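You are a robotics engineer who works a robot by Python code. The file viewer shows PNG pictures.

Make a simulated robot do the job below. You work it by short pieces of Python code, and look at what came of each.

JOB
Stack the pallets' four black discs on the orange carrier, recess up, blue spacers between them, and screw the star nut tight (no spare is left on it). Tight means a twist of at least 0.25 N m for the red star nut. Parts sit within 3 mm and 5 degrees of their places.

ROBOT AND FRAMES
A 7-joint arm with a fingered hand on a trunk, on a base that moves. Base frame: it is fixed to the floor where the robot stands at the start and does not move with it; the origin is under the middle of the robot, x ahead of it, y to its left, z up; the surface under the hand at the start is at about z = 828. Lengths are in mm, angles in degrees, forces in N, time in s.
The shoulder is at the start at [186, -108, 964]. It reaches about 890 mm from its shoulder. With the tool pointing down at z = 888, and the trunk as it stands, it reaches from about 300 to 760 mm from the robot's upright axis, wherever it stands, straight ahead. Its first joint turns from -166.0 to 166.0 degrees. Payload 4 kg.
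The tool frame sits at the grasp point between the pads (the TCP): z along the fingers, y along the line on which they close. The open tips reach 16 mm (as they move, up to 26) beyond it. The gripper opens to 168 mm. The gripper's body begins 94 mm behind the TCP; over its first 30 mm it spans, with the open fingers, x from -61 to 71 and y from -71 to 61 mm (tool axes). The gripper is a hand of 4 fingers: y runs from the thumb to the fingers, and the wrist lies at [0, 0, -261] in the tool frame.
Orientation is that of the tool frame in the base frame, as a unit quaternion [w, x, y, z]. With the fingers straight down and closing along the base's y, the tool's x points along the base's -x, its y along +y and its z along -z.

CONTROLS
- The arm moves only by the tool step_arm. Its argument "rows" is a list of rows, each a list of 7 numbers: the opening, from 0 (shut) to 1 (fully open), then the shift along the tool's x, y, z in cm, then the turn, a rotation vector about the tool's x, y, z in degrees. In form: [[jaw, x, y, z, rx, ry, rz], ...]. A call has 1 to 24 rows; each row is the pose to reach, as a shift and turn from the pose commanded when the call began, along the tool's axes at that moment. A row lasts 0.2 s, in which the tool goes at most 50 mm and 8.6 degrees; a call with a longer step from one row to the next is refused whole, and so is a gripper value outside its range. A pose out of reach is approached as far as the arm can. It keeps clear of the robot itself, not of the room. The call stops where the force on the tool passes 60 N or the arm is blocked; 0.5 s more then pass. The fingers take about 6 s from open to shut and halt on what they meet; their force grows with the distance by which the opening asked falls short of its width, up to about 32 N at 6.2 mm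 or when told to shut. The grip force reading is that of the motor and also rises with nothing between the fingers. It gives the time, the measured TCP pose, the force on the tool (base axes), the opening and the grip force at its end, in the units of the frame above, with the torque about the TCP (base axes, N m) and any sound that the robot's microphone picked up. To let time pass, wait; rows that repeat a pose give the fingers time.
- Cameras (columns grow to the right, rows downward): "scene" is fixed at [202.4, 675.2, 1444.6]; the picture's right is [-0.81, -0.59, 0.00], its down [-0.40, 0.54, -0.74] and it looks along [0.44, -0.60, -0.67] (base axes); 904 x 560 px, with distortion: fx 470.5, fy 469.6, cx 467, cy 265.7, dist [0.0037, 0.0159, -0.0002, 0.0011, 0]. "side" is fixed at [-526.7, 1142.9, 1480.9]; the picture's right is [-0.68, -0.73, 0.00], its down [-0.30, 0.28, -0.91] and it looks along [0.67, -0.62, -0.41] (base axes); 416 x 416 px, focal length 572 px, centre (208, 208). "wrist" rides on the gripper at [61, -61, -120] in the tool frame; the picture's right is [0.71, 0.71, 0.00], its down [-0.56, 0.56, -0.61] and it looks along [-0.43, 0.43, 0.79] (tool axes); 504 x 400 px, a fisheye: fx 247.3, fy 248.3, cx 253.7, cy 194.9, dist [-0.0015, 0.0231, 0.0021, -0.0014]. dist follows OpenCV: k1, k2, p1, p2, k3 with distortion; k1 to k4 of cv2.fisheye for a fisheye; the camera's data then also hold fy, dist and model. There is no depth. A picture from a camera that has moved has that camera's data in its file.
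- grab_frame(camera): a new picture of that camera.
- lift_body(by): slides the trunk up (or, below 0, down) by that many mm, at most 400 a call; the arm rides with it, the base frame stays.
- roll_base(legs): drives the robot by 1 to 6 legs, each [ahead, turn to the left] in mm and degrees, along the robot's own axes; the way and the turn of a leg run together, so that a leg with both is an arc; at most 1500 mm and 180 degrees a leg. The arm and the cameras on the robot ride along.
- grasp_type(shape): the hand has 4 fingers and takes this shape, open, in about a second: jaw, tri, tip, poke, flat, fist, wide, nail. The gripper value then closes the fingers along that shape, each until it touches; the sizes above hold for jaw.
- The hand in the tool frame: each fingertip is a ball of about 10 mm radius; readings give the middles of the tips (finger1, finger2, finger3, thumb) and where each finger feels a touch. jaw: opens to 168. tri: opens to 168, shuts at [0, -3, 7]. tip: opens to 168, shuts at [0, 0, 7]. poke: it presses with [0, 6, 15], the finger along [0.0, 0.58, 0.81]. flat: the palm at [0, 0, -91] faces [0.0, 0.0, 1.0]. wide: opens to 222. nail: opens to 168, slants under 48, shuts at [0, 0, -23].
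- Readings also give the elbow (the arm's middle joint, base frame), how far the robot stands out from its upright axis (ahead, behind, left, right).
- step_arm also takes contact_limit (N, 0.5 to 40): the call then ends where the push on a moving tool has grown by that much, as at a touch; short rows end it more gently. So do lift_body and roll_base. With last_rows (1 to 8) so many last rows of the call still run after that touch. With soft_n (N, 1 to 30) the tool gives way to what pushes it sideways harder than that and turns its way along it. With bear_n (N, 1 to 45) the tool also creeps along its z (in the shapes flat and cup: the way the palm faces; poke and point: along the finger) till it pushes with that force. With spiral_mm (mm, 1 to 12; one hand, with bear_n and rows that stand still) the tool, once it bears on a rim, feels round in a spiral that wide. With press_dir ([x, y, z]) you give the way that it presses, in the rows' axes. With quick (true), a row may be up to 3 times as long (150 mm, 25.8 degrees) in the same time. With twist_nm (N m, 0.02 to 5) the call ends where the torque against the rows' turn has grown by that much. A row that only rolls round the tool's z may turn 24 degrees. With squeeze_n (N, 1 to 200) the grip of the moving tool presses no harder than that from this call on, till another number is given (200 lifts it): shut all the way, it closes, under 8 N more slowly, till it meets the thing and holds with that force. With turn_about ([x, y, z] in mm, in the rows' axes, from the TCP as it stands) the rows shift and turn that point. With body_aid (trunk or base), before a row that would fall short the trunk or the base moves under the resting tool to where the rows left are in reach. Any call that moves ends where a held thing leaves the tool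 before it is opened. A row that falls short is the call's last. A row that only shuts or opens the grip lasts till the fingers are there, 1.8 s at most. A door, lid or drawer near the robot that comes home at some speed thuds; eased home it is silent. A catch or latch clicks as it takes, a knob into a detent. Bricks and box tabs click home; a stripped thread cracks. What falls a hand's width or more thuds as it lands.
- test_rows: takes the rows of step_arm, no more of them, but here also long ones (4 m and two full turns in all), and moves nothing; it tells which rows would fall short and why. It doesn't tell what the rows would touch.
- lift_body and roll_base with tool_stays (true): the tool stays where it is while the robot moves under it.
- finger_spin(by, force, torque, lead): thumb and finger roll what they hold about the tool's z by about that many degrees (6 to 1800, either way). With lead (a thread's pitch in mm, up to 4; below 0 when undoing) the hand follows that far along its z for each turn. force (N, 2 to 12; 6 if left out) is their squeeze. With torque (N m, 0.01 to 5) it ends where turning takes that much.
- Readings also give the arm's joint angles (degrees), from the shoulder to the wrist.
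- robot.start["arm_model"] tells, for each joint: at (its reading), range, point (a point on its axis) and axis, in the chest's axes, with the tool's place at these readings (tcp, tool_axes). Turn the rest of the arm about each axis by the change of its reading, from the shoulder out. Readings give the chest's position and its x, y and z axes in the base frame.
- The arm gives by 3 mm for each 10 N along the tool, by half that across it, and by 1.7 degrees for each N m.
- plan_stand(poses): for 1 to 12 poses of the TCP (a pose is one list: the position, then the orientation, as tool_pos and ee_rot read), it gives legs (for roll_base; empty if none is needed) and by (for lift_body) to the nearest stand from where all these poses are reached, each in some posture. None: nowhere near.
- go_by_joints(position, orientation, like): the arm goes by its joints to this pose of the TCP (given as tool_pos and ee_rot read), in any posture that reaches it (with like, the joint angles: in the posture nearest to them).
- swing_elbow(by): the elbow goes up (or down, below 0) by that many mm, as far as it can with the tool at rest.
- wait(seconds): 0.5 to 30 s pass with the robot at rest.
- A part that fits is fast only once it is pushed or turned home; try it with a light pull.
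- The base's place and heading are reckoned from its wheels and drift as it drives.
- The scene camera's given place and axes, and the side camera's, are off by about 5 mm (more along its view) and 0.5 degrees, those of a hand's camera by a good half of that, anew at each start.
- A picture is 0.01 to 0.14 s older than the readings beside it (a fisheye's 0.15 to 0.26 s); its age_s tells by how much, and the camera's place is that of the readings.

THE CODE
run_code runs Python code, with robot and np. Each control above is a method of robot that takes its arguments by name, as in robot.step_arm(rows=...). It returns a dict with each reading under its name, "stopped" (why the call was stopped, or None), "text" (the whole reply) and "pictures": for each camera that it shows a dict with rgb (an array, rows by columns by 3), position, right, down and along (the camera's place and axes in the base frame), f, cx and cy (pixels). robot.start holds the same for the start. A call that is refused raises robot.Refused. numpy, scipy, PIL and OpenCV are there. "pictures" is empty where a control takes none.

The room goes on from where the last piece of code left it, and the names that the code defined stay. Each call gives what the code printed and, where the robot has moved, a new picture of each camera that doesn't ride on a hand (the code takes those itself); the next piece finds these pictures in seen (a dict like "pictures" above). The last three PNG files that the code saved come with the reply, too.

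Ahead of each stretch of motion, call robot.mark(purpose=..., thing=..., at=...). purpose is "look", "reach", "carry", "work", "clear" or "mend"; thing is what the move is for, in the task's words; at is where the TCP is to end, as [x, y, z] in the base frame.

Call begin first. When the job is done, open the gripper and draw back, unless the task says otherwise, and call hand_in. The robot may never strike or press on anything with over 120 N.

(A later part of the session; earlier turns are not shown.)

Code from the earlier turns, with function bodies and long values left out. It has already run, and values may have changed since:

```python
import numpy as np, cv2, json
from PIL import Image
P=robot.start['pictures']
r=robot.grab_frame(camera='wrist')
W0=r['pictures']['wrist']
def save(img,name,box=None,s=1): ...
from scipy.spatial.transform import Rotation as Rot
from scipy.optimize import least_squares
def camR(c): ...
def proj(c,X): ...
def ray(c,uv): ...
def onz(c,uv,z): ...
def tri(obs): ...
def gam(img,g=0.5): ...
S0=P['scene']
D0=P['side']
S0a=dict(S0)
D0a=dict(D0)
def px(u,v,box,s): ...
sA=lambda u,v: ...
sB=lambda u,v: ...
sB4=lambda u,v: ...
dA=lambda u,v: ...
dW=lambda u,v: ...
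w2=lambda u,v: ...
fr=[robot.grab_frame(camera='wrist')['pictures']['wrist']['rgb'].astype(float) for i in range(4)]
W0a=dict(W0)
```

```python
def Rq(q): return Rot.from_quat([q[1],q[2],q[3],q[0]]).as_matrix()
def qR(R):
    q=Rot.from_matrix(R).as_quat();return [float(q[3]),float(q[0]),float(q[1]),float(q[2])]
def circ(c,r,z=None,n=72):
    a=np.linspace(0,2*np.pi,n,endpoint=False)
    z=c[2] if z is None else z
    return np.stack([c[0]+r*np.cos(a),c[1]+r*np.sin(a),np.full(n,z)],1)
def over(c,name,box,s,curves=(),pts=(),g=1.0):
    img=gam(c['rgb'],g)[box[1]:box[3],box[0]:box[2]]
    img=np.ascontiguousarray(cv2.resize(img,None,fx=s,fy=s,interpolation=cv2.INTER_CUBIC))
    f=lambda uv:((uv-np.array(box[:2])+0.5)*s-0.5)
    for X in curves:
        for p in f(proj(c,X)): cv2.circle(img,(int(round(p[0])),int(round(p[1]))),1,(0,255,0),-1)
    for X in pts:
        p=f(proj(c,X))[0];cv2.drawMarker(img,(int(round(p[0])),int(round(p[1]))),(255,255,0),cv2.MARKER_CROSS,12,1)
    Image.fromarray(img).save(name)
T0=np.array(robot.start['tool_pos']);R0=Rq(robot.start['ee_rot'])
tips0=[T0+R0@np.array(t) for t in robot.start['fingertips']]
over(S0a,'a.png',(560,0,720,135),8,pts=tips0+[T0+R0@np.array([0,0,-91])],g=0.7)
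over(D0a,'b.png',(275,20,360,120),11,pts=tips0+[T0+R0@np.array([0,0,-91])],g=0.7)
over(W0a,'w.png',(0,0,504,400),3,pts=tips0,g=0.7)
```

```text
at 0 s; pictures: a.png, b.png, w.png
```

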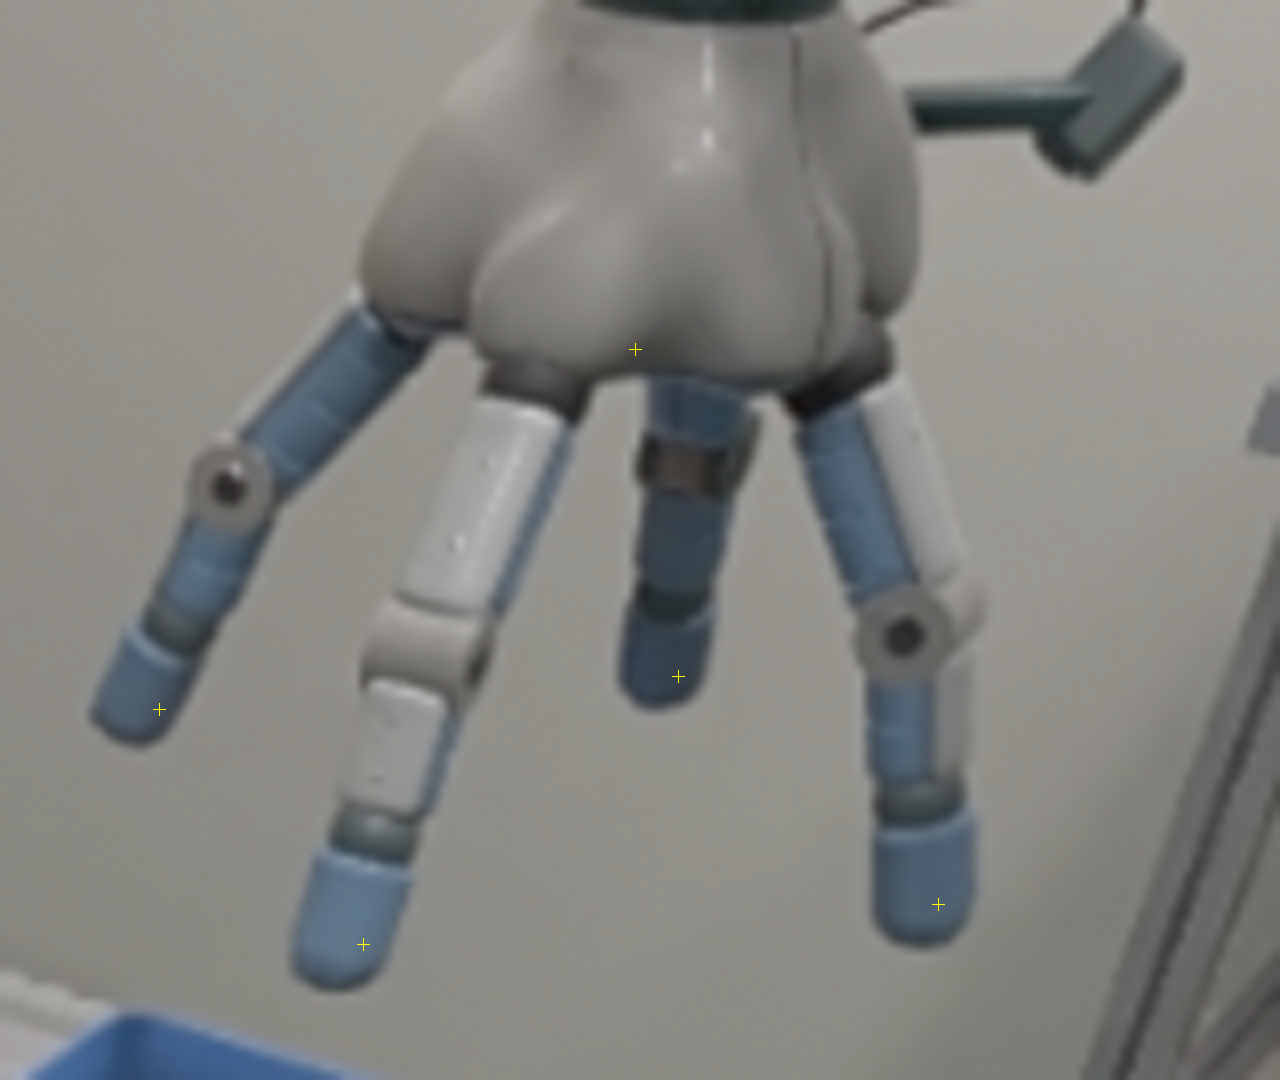

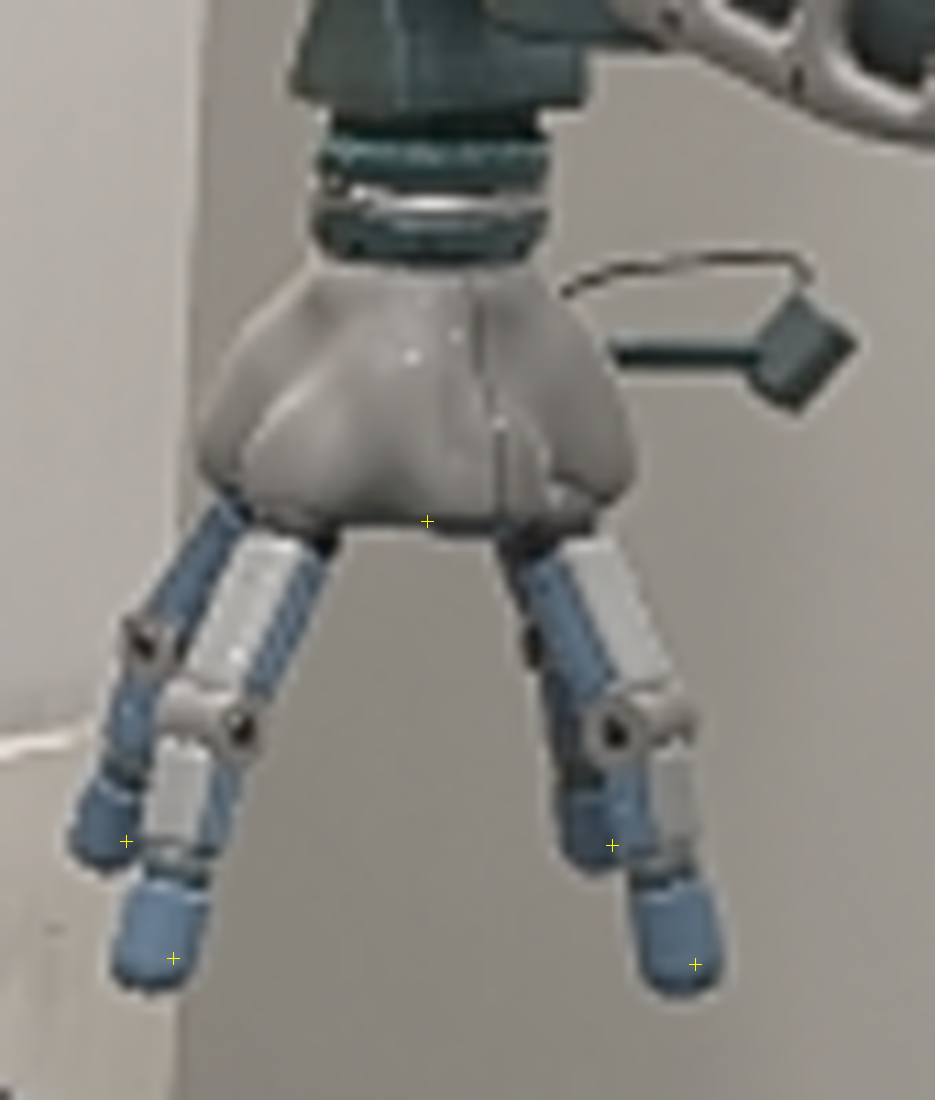

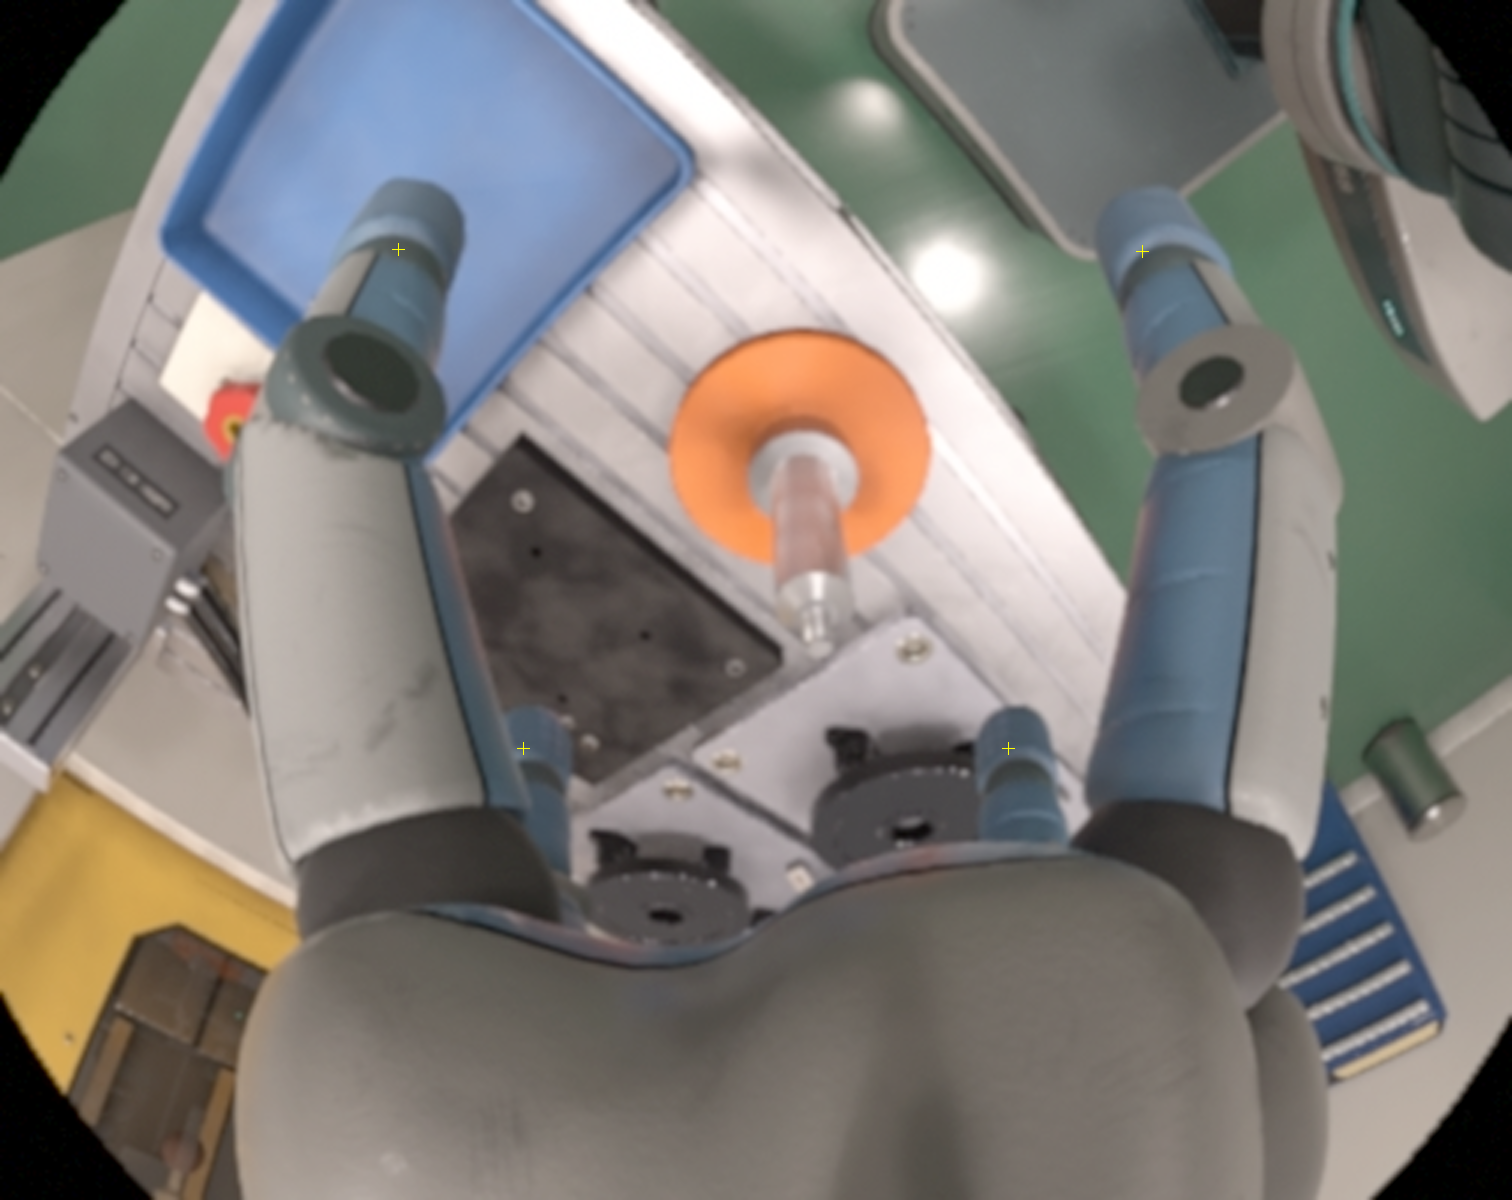

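```python
def corr(c,p):
    # p: shift (camera axes, mm), rotvec (camera axes, deg)
    c2=dict(c);M=camR(c)
    u,s,vt=np.linalg.svd(M);M=u@vt
    c2['position']=c['position']+p[:3]@M
    M2=Rot.from_rotvec(np.radians(p[3:6])).as_matrix()@M
    c2['right'],c2['down'],c2['along']=M2
    return c2
sH=lambda u,v:px(u,v,(560,0),8);dH=lambda u,v:px(u,v,(275,20),11);w3=lambda u,v:px(u,v,(0,0),3);w6=lambda u,v:px(u,v,(160,100),6)
s18=lambda u,v:px(u,v,(490,120),18)
views={'S':(S0a,0),'D':(D0a,1),'W0':(W0a,2)}
nomt=[T0+R0@np.array(t) for t in [[93.5,0,7],[0,93.5,7],[-93.5,0,7],[0,-93.5,7]]]
known=[(nomt[0],{'S':sH(922,897),'D':dH(682,957),'W0':w3(1152,240)}),
(nomt[1],{'S':sH(338,944),'D':dH(151,954),'W0':w3(1015,741)}),
(nomt[2],{'S':sH(135,704),'D':dH(104,837),'W0':w3(534,741)}),
(nomt[3],{'S':sH(660,668),'D':dH(594,838),'W0':w3(410,234)})]
pts={'stud':{'S':sA(543,322),'D':dW(499,230),'W0':w6(678,695)},
'b1':{'S':sB4(1290,438),'D':dA(1400,428),'W0':w6(868,696)},
'b2':{'S':sB4(940,266),'W0':w6(397,979)},
'b3':{'S':sB4(679,966),'D':dA(601,697)},
'b4':{'S':sB4(393,739),'D':dA(359,546)},
'b5':{'S':sB4(316,675),'D':dA(292,501)},
'b6':{'S':sB4(97,500),'D':dA(94,380)},
'sc1':{'S':sB4(1216,294),'D':dA(1374,322),'W0':w6(510,735)},
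'sc2':{'S':sA(312,463),'D':dW(381,528),'W0':w6(86,402)},
'sc3':{'S':sB(1150,187),'D':dA(1200,233),'W0':w6(217,887)},
'h1':{'S':sB4(1253,226),'D':dA(1442,275),'W0':w6(330,670)},
'h2':{'S':sB4(1348,156),'W0':w6(112,503)},
'h3':{'S':sB(1257,161),'W0':w6(166,797)},
'd1':{'S':sB(1087,450),'D':dA(1049,318),'W0':w6(864,1063)},
'd2':{'S':sB(648,680),'D':dA(637,402)},
'd3':{'S':sB(706,181),'D':dA(779,156),'W0':w6(371,1232)},
'd4':{'S':sB(294,416),'D':dA(389,257)},
'peg':{'S':s18(497,355),'D':dW(415,320)},
'nut':{'S':s18(768,243),'D':dW(563,313),'W0':w3(238,429)}}
def bundle():
    names=list(pts)
    x0=np.concatenate([np.zeros(18)]+[tri([(views[k][0],uv) for k,uv in pts[n].items()])[0] for n in names])
    sig=np.array([4,4,8,.4,.4,.4]*2+[2.5,2.5,3,.3,.3,.3])
    def res(x):
        C={k:corr(c,x[6*i:6*i+6]) for k,(c,i) in views.items()}
        r=list(x[:18]/sig)
        for X,o in known:
            for k,uv in o.items(): r+=list((proj(C[k],X)[0]-uv)/(0.8 if k[0]=='W' else 0.35))
        Xs={n:x[18+3*j:21+3*j] for j,n in enumerate(names)}
        for n in names:
            for k,uv in pts[n].items(): r+=list((proj(C[k],Xs[n])[0]-uv)/0.35)
        for grp in (['b1','b2','b3','b4','b5','b6'],['d1','d2','d3','d4'],['sc1','sc2','sc3'],['h1','h2','h3']):
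            z=np.array([Xs[n][2] for n in grp]);r+=list((z-z.mean())/0.3)
        return np.array(r)
    s=least_squares(res,x0,loss='soft_l1')
    cov=np.linalg.inv(s.jac.T@s.jac);sd=np.sqrt(np.diag(cov))
    print('cost',s.cost,len(s.fun));print(np.round(s.x[:18].reshape(3,6),2))
    X={n:s.x[18+3*j:21+3*j] for j,n in enumerate(names)}
    for j,n in enumerate(names): print(n,np.round(X[n],1),np.round(sd[18+3*j:21+3*j],1))
    return s.x[:18].reshape(3,6),X
np.set_printoptions(suppress=True,linewidth=150)
CP,X=bundle()
S=corr(S0a,CP[0]);D=corr(D0a,CP[1]);W=corr(W0a,CP[2])
```

```text
cost 9.340826478256021 152
[[ 1.5  -5.42  6.96  0.19 -0.24 -0.31]
 [ 0.84  3.38  1.23 -0.14 -0.06 -0.37]
 [-2.36  2.16 -0.09  0.03  0.03 -0.02]]
stud [536.6 -88.5 999.1] [0.6 0.7 0.7]
b1 [579.8  69.5 846.7] [1.1 1.4 1.3]
b2 [815.7  60.2 846.7] [1.9 1.6 1.4]
b3 [595.6 454.6 846.7] [1.8 2.  1.4]
b4 [774.2 447.8 846.7] [2.4 2.1 1.4]
b5 [831.1 444.6 846.7] [2.6 2.2 1.4]
b6 [1011.1  437.3  846.7] [3.5 2.3 1.4]
sc1 [677.3  -5.9 848.2] [1.3 1.3 1.2]
sc2 [ 669.3 -189.5  848.4] [1.3 1.2 1.2]
sc3 [819.1 -29.2 848.3] [1.9 1.4 1.3]
h1 [697.6 -69.4 849.2] [1.3 1.2 1.2]
h2 [ 693.6 -162.1  849.2] [1.3 1.2 1.2]
h3 [790.6 -73.5 849.3] [1.7 1.4 1.2]
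d1 [673.1 180.6 899.8] [1.4 1.5 1.4]
d2 [712.  356.2 899.8] [2.  1.9 1.4]
d3 [920.5 137.4 899.8] [2.3 1.7 1.4]
d4 [925.1 338.2 899.8] [2.9 2.  1.4]
peg [ 743.7 -286.9  882.3] [3.5 5.  2.8]
nut [ 741.1 -361.1  869.4] [2.1 1.9 1.7]
at 0 s; pictures: none, as the robot has not moved
```

```python
C0=np.array([536.6,-88.5])
cv=[circ(C0,65,828),circ(C0,65,840),circ(C0,25,840,36),circ(C0,25,860,36),circ(C0,15,860,24),circ(C0,15,970,24),circ(C0,5,978,12),circ(C0,5,999,12)]
over(S,'a.png',(505,145,595,250),11,cv)
over(W,'w.png',(215,100,320,230),9,cv)
cv=[]
for n in ['d1','d2','d3','d4']:
    cv+=[circ(X[n],75),circ(X[n],75,880),circ(X[n],16,n=24)]
over(S,'b.png',(200,150,480,360),5,cv,g=0.5)
```

```text
at 0 s; pictures: a.png, w.png, b.png
```

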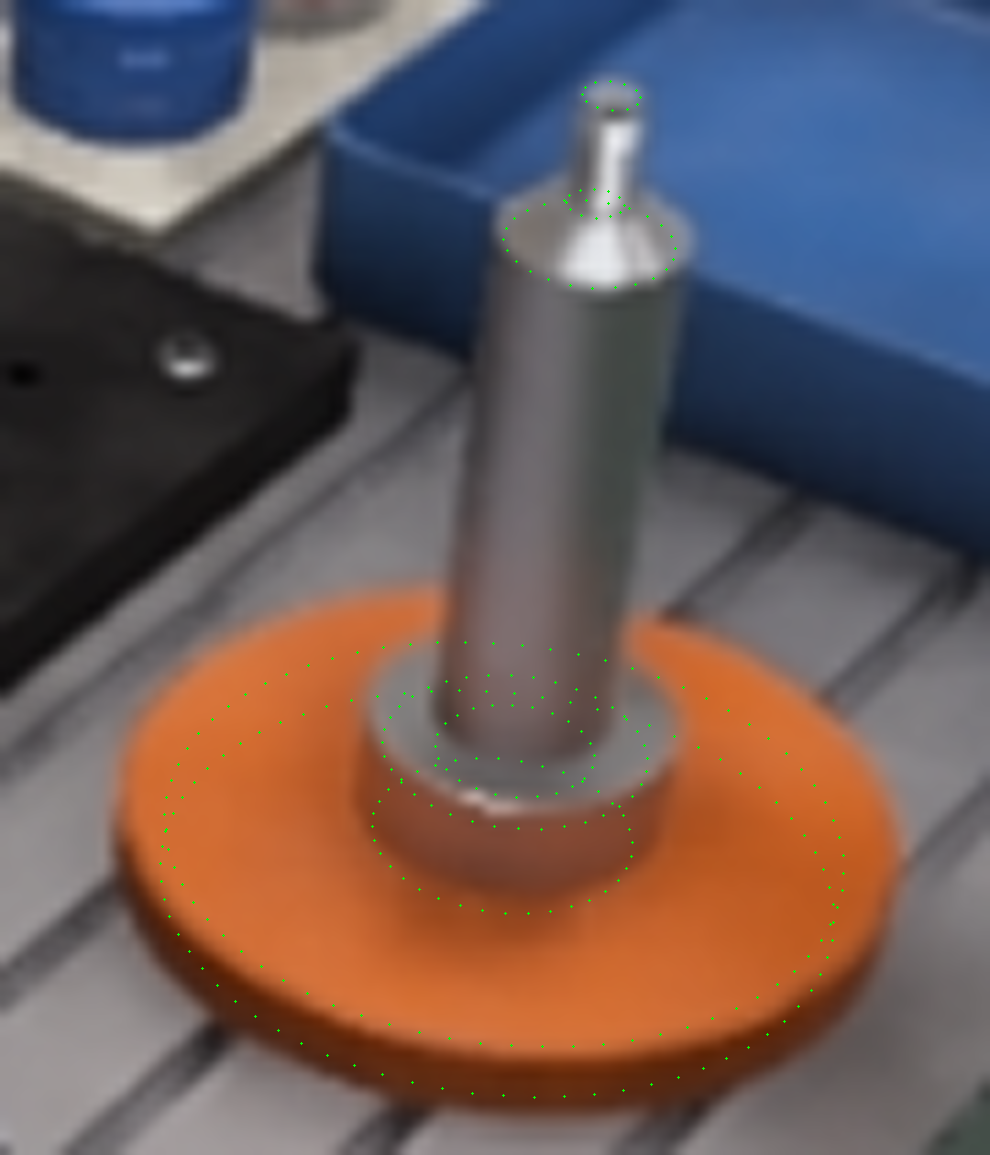

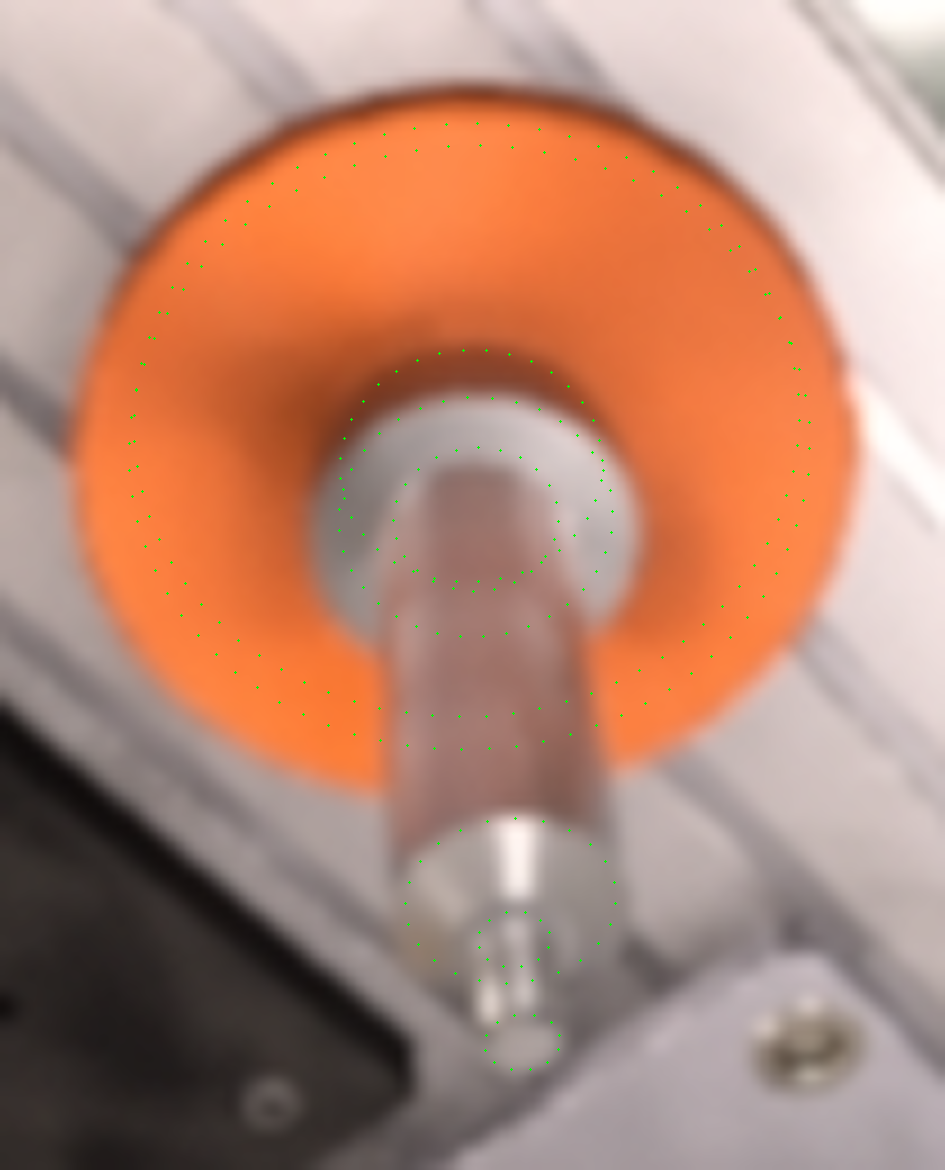

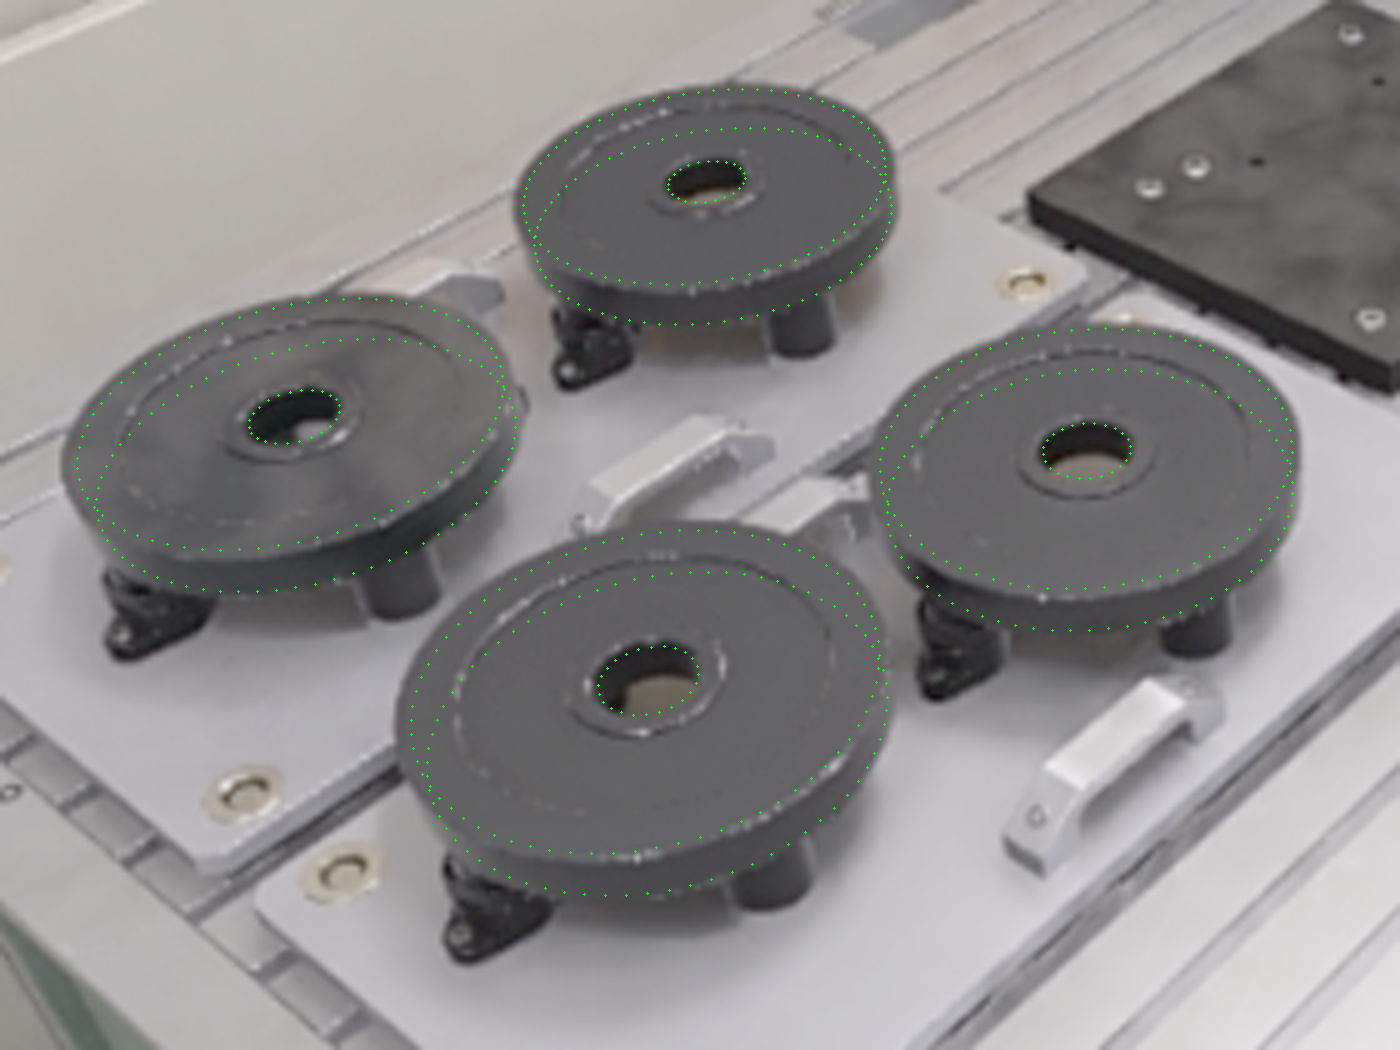

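```python
from scipy.ndimage import map_coordinates, gaussian_filter
def samp(img,uv):
    return np.stack([map_coordinates(img[...,k],[uv[...,1],uv[...,0]],order=3,mode='nearest') for k in range(3)],-1)
def edges(c,cen,r,z,arcs,w=1.8,step=5,minc=4,lin=1.0):
    # arcs in degrees relative to direction towards the camera
    a0=np.arctan2(c['position'][1]-cen[1],c['position'][0]-cen[0])
    a=a0+np.radians(np.concatenate([np.arange(lo,hi+.1,step) for lo,hi in arcs]))
    Pp=lambda a:proj(c,np.stack([cen[0]+r*np.cos(a),cen[1]+r*np.sin(a),np.full(len(a),z)],1))
    p=Pp(a);t=Pp(a+1e-3)-p;t/=np.linalg.norm(t,axis=1)[:,None];n=np.stack([t[:,1],-t[:,0]],1)
    s=np.arange(-w-.5,w+.51,0.1)
    img=255*(c['rgb']/255.)**lin
    v=samp(img,p[:,None,:]+s[None,:,None]*n[:,None,:])
    g=np.linalg.norm(v[:,10:]-v[:,:-10],axis=2);ss=s[5:-5]
    i=g.argmax(1);ok=(i>0)&(i<len(ss)-1)&(g.max(1)>minc)
    return a[ok],(p+ss[i][:,None]*n)[ok],n[ok]
def eres(c,cen,r,z,E):
    a,q,n=E
    if len(a)==0: return np.zeros(0)
    p=proj(c,np.stack([cen[0]+r*np.cos(a),cen[1]+r*np.sin(a),np.full(len(a),z)],1))
    return ((p-q)*n).sum(1)
G=dict(cx=536.6,cy=-88.5,Rb=75,zb0=831,zb1=844,Rc=30,zc=868,Rs=16.5,zs=970,Rd=79,zd1=899.5,zd0=881,Rh=17,
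 sx=743.7,sy=-286.9,Rp=28,zp1=876,zp0=840)
for n in ['d1','d2','d3','d4']: G[n+'x'],G[n+'y']=X[n][:2]
near=[(-70,70)];far=[(100,260)]
spec=[('S','c','Rb','zb1',[(-150,150)]),('S','c','Rb','zb0',near),('S','c','Rc','zc',[(-125,125)]),('S','c','Rs','zs',[(-100,100)]),
('D','c','Rb','zb1',[(-145,145)]),('D','c','Rb','zb0',near),('D','c','Rc','zc',[(-90,90)]),
('W0','c','Rb','zb1',[(75,155),(205,285)]),('W0','c','Rb','zb0',[(-40,40)]),('W0','c','Rc','zc',[(-130,130)]),('W0','c','Rs','zs',[(-50,50)]),
('S','s','Rp','zp1',[(-180,175)]),('S','s','Rp','zp0',near),('D','s','Rp','zp1',[(-150,-5)]),('D','s','Rp','zp0',[(-70,0)])]
for n in ['d1','d2','d3','d4']:
    spec+=[('S',n,'Rd','zd1',far),('S',n,'Rd','zd0',near),('S',n,'Rh','zd1',[(110,250)]),('D',n,'Rd','zd1',far),('D',n,'Rd','zd0',near)]
spec+=[('W0','d1','Rd','zd0',[(-10,20)])]
camtype={'S':0,'D':1}
def bundle2(iters=3,verbose=True):
    global CP,X,G
    names=list(pts);gk=list(G)
    sig=np.array([4,4,8,.4,.4,.4]*2+[2.5,2.5,3,.3,.3,.3])
    for it in range(iters):
        C={k:corr(c,CP[i]) for k,(c,i) in views.items()}
        Es=[edges(C[v],(G[o+'x'],G[o+'y']),G[r],G[z],arcs,w=2.0 if it==0 else 1.2,step=5 if G[r]>50 else 10) for v,o,r,z,arcs in spec]
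        x0=np.concatenate([CP.ravel()]+[X[n] for n in names]+[[G[k] for k in gk]])
        def res(x,rep=False):
            C={k:corr(c,x[6*i:6*i+6]) for k,(c,i) in views.items()}
            r=list(x[:18]/sig)
            for Xk,o in known:
                for k,uv in o.items(): r+=list((proj(C[k],Xk)[0]-uv)/(0.8 if k[0]=='W' else 0.35))
            Xs={n:x[18+3*j:21+3*j] for j,n in enumerate(names)}
            g=dict(zip(gk,x[18+3*len(names):]))
            for n in names:
                for k,uv in pts[n].items(): r+=list((proj(C[k],Xs[n])[0]-uv)/0.35)
            for grp in (['b1','b2','b3','b4','b5','b6'],['d1','d2','d3','d4'],['sc1','sc2','sc3'],['h1','h2','h3']):
                z=np.array([Xs[n][2] for n in grp]);r+=list((z-z.mean())/0.3)
            r+=list((Xs['stud'][:2]-[g['cx'],g['cy']])/0.2)
            for n in ['d1','d2','d3','d4']: r+=list((Xs[n]-[g[n+'x'],g[n+'y'],g['zd1']])/0.5)
            for (v,o,rr,z,arcs),E in zip(spec,Es):
                e=eres(C[v],(g[o+'x'],g[o+'y']),g[rr],g[z],E);r+=list(e/0.5)
                if rep: print(v,o,rr,z,len(e),np.round(np.median(e),2),np.round(np.median(abs(e)),2))
            r+=extra(g,Xs)
            return np.array(r)
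        s=least_squares(res,x0,loss='cauchy',f_scale=1.5,max_nfev=15)
        CP=s.x[:18].reshape(3,6);X={n:s.x[18+3*j:21+3*j] for j,n in enumerate(names)};G=dict(zip(gk,s.x[18+3*len(names):]))
    print(np.round(CP,2));print({k:round(float(v),1) for k,v in G.items()});print({n:np.round(X[n],1).tolist() for n in names})
    if verbose: res(s.x,True)
extra=lambda g,Xs:[]
import time;t=time.time()
bundle2();print(time.time()-t)
S=corr(S0a,CP[0]);D=corr(D0a,CP[1]);W=corr(W0a,CP[2])
def model():
    c=(G['cx'],G['cy']);s=(G['sx'],G['sy'])
    cv=[circ(c,G['Rb'],G['zb0']),circ(c,G['Rb'],G['zb1']),circ(c,G['Rc'],G['zc'],36),circ(c,G['Rs'],G['zs'],24),circ(s,G['Rp'],G['zp1'],36),circ(s,G['Rp'],G['zp0'],36)]
    for n in ['d1','d2','d3','d4']:
        c=(G[n+'x'],G[n+'y']);cv+=[circ(c,G['Rd'],G['zd1']),circ(c,G['Rd'],G['zd0']),circ(c,G['Rh'],G['zd1'],24)]
    return cv
over(S,'a.png',(495,120,595,250),9,model());over(S,'b.png',(200,150,480,360),5,model(),g=0.5);over(D,'w.png',(30,120,310,230),5,model(),g=0.6)
```

```text
[[ 1.21 -8.69  8.34  0.36 -0.28 -0.32]
 [ 0.41  1.07  5.1  -0.1  -0.08 -0.44]
 [-3.16  1.75 -0.62  0.1  -0.28 -0.09]]
{'cx': 536.0, 'cy': -88.1, 'Rb': 74.3, 'zb0': 831.8, 'zb1': 846.0, 'Rc': 29.7, 'zc': 868.5, 'Rs': 17.1, 'zs': 972.6, 'Rd': 79.1, 'zd1': 901.6, 'zd0': 883.1, 'Rh': 17.3, 'sx': 746.3, 'sy': -292.8, 'Rp': 28.8, 'zp1': 875.6, 'zp0': 842.2, 'd1x': 672.4, 'd1y': 181.4, 'd2x': 712.8, 'd2y': 355.7, 'd3x': 918.0, 'd3y': 138.2, 'd4x': 924.0, 'd4y': 338.4}
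{'stud': [536.0, -88.1, 999.4], 'b1': [578.6, 70.7, 848.6], 'b2': [813.4, 61.4, 848.5], 'b3': [595.3, 453.8, 848.6], 'b4': [773.1, 447.0, 848.6], 'b5': [829.8, 443.9, 848.6], 'b6': [1008.7, 436.5, 848.5], 'sc1': [675.8, -5.0, 849.4], 'sc2': [667.8, -188.2, 849.4], 'sc3': [817.0, -28.1, 849.4], 'h1': [696.1, -68.3, 850.0], 'h2': [692.1, -160.9, 850.0], 'h3': [788.7, -72.3, 850.0], 'd1': [672.0, 181.3, 901.5], 'd2': [712.0, 355.5, 901.4], 'd3': [917.9, 138.2, 901.5], 'd4': [923.7, 338.1, 901.5], 'peg': [741.3, -283.9, 883.6], 'nut': [739.2, -359.2, 869.8]}
S c Rb zb1 60 0.1 0.1
S c Rb zb0 27 -0.09 0.11
S c Rc zc 26 0.04 0.19
S c Rs zs 21 0.08 0.12
D c Rb zb1 53 -0.0 0.21
D c Rb zb0 29 0.11 0.11
D c Rc zc 18 -0.05 0.25
W0 c Rb zb1 34 0.0 0.11
W0 c Rb zb0 17 -0.08 0.12
W0 c Rc zc 27 -0.01 0.1
W0 c Rs zs 11 -0.02 0.08
S s Rp zp1 31 0.02 0.1
S s Rp zp0 15 -0.0 0.12
D s Rp zp1 15 0.03 0.17
D s Rp zp0 8 -0.06 0.11
S d1 Rd zd1 31 0.01 0.08
S d1 Rd zd0 24 -0.12 0.23
S d1 Rh zd1 15 0.02 0.11
D d1 Rd zd1 29 0.01 0.2
D d1 Rd zd0 27 0.08 0.22
S d2 Rd zd1 30 0.07 0.08
S d2 Rd zd0 27 0.15 0.28
S d2 Rh zd1 15 0.02 0.11
D d2 Rd zd1 32 0.19 0.19
D d2 Rd zd0 22 -0.05 0.25
S d3 Rd zd1 32 -0.02 0.11
S d3 Rd zd0 26 -0.19 0.29
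S d3 Rh zd1 15 -0.11 0.11
D d3 Rd zd1 32 -0.09 0.1
D d3 Rd zd0 23 -0.11 0.21
S d4 Rd zd1 32 -0.0 0.1
S d4 Rd zd0 28 -0.12 0.31
S d4 Rh zd1 15 -0.3 0.3
D d4 Rd zd1 32 0.0 0.15
D d4 Rd zd0 22 0.09 0.3
W0 d1 Rd zd0 5 -0.07 0.13
7.497902154922485
at 0 s; pictures: a.png, b.png, w.png
```

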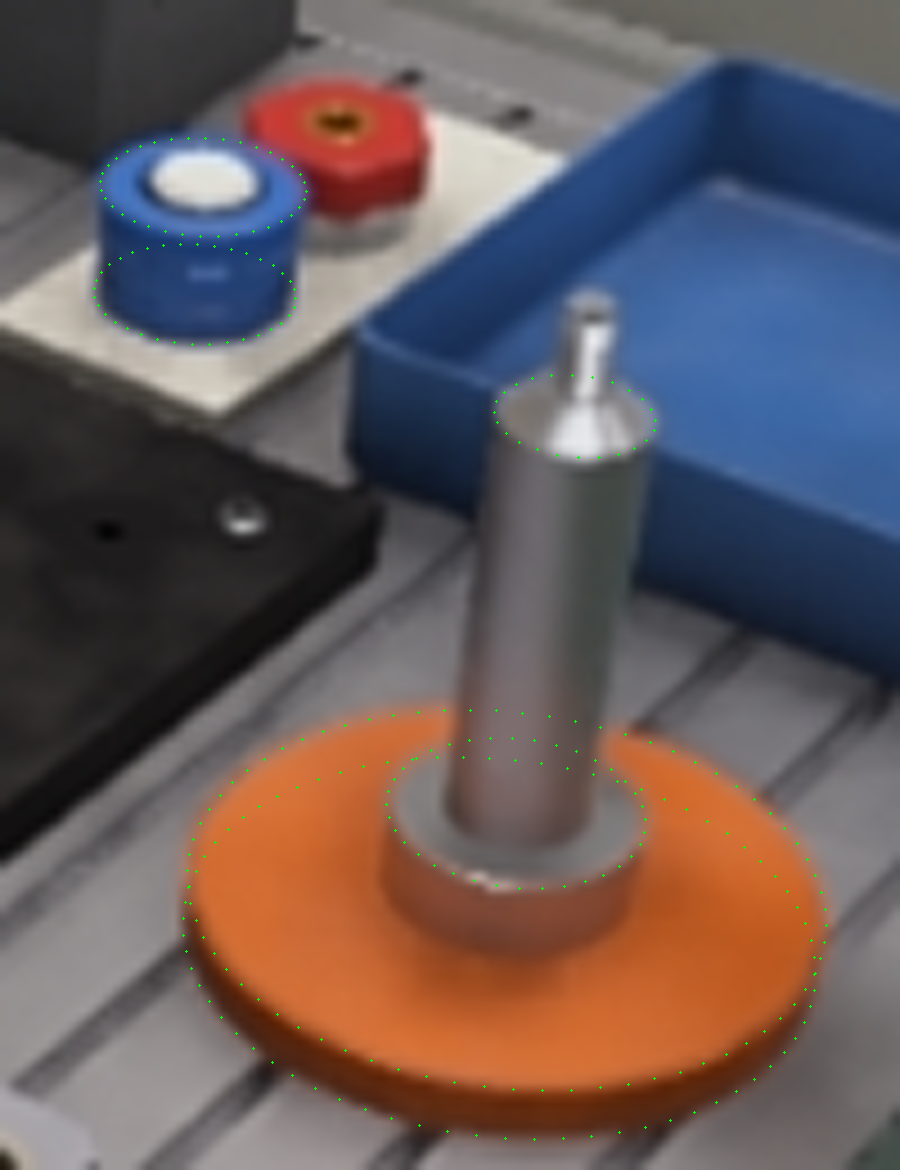

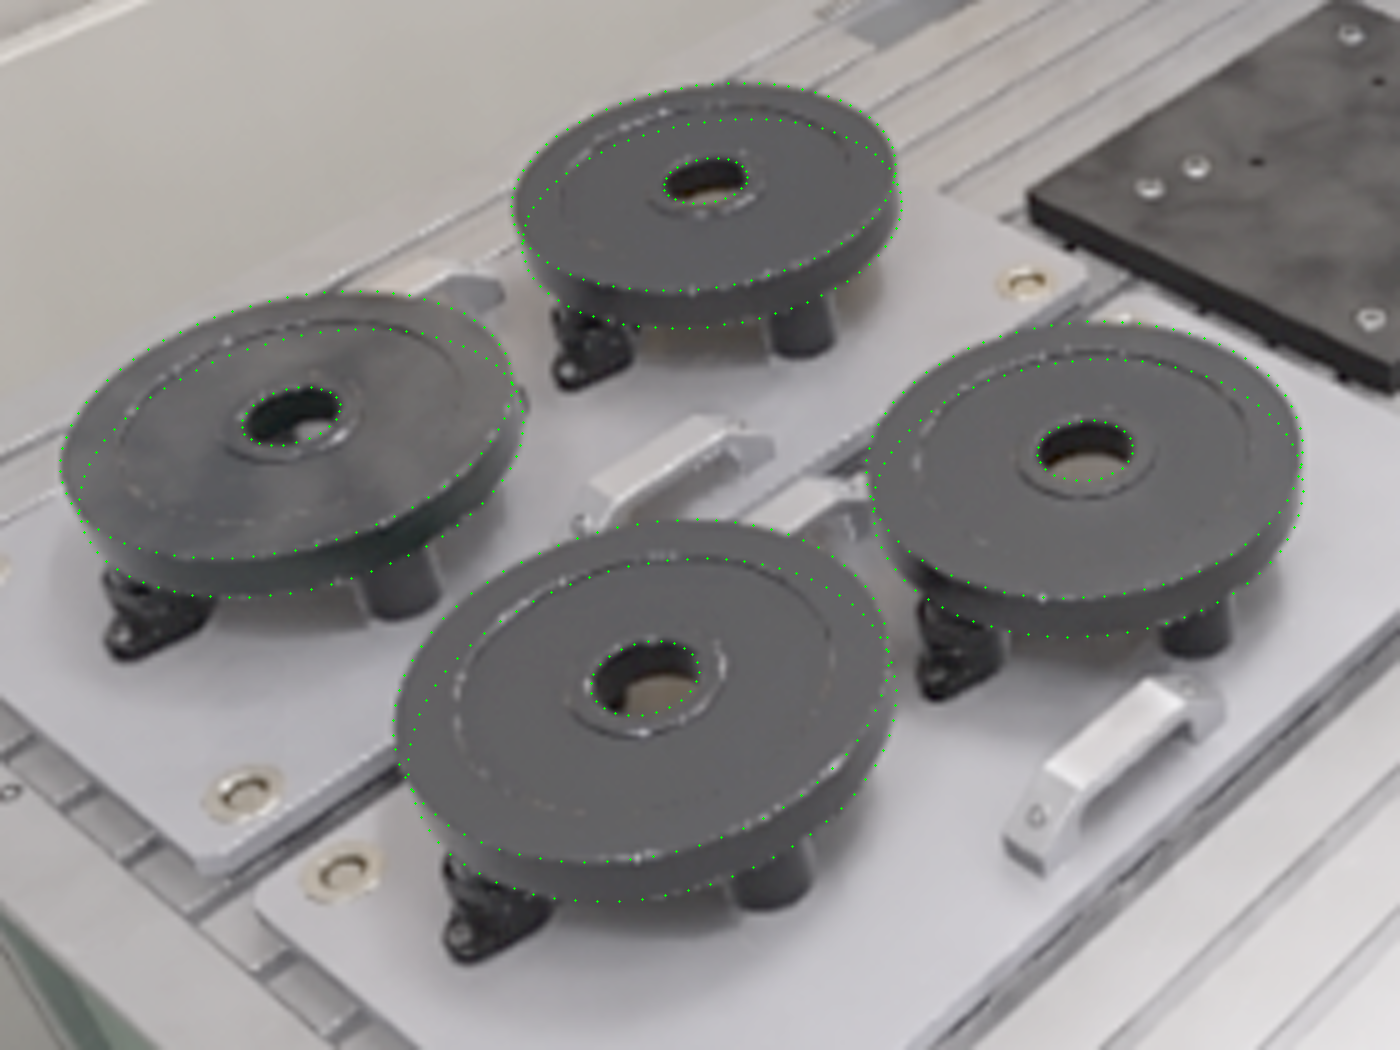

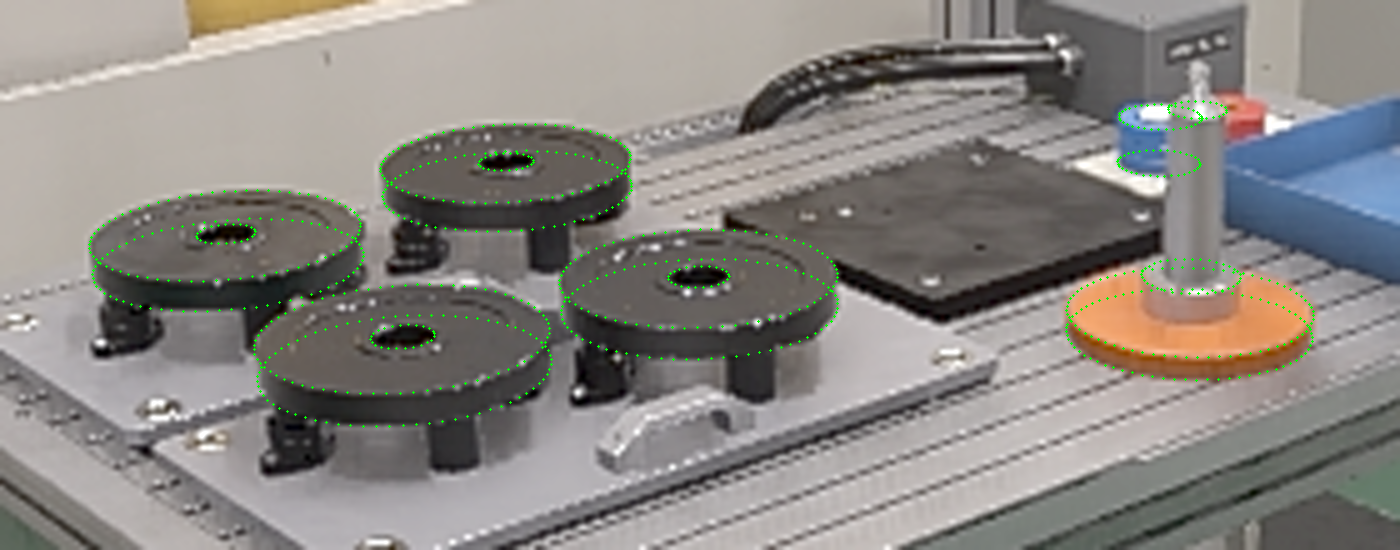

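```python
extra=lambda g,Xs:[(g['zb0']-828)/0.7]
bundle2(2,False)
S=corr(S0a,CP[0]);D=corr(D0a,CP[1]);W=corr(W0a,CP[2])
print('table corners',[np.round(onz(S,uv,828)) for uv in [(369,485),(668,163),(131,267)]])
def Rdown(yaw): return Rot.from_euler('z',yaw,degrees=True).as_matrix()@np.diag([-1.,1,-1])
def pose(p,yaw): return [float(v) for v in p]+qR(Rdown(yaw))
tg={'d1':(G['d1x'],G['d1y'],903),'d2':(G['d2x'],G['d2y'],900),'d3':(G['d3x'],G['d3y'],900),'d4':(G['d4x'],G['d4y'],900),'sp':(746,-292,878),'nut':(740,-360,865),'c0':(536,-88,905),'c1':(536,-88,1040)}
for ks in (list(tg),['d1','d2','sp','c0','c1'],['d3','sp','c0','c1'],['d4','c0','c1'],['d4'],['d1','c0','c1'],['sp','nut']):
    try:
        r=robot.plan_stand(poses=[pose(tg[k],0) for k in ks]);print(ks,r['text'])
    except Exception as e: print(ks,e)
save(S0a['rgb'],'a.png',(540,130,904,560),3)
save(D0a['rgb'],'b.png',(200,0,416,416),3)
```

```text
[[ 1.1  -8.46  7.02  0.37 -0.27 -0.32]
 [ 0.37  1.39  2.26 -0.09 -0.07 -0.43]
 [-3.11  1.76 -0.69  0.09 -0.26 -0.1 ]]
{'cx': 536.2, 'cy': -88.0, 'Rb': 74.3, 'zb0': 831.2, 'zb1': 845.5, 'Rc': 29.7, 'zc': 868.0, 'Rs': 17.1, 'zs': 972.3, 'Rd': 79.3, 'zd1': 901.0, 'zd0': 882.5, 'Rh': 17.3, 'sx': 746.8, 'sy': -292.9, 'Rp': 28.8, 'zp1': 875.1, 'zp0': 841.6, 'd1x': 672.9, 'd1y': 181.6, 'd2x': 713.3, 'd2y': 356.4, 'd3x': 919.0, 'd3y': 138.5, 'd4x': 925.0, 'd4y': 339.2}
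{'stud': [536.2, -88.0, 999.2], 'b1': [578.8, 70.9, 848.0], 'b2': [814.1, 61.7, 847.9], 'b3': [595.6, 454.7, 848.0], 'b4': [773.7, 447.9, 848.0], 'b5': [830.5, 444.8, 848.0], 'b6': [1009.7, 437.5, 847.9], 'sc1': [676.3, -4.8, 848.8], 'sc2': [668.2, -188.3, 848.9], 'sc3': [817.7, -27.9, 848.8], 'h1': [696.6, -68.3, 849.4], 'h2': [692.5, -161.0, 849.4], 'h3': [789.3, -72.2, 849.5], 'd1': [672.5, 181.6, 900.9], 'd2': [712.6, 356.2, 900.9], 'd3': [918.8, 138.5, 900.9], 'd4': [924.7, 338.8, 900.9], 'peg': [741.9, -284.2, 883.0], 'nut': [739.8, -359.7, 869.2]}
table corners [array([461., 533., 828.]), array([ 417., -491.,  828.]), array([1128.,  504.,  828.])]
['d1', 'd2', 'd3', 'd4', 'sp', 'nut', 'c0', 'c1'] legs: None
by: None
['d1', 'd2', 'sp', 'c0', 'c1'] legs: [[0.0, 26.6], [167.7, 0.0], [0.0, -26.6]]
by: 0.0
['d3', 'sp', 'c0', 'c1'] legs: None
by: None
['d4', 'c0', 'c1'] legs: None
by: None
['d4'] legs: [[0.0, 57.5], [977.9, 0.0], [0.0, -57.5]]
by: 0.0
['d1', 'c0', 'c1'] legs: [[0.0, 45.0], [106.1, 0.0], [0.0, -45.0]]
by: 0.0
['sp', 'nut'] legs: [[150.0, 0.0]]
by: 0.0
at 0 s; pictures: scene, side, a.png, b.png
```

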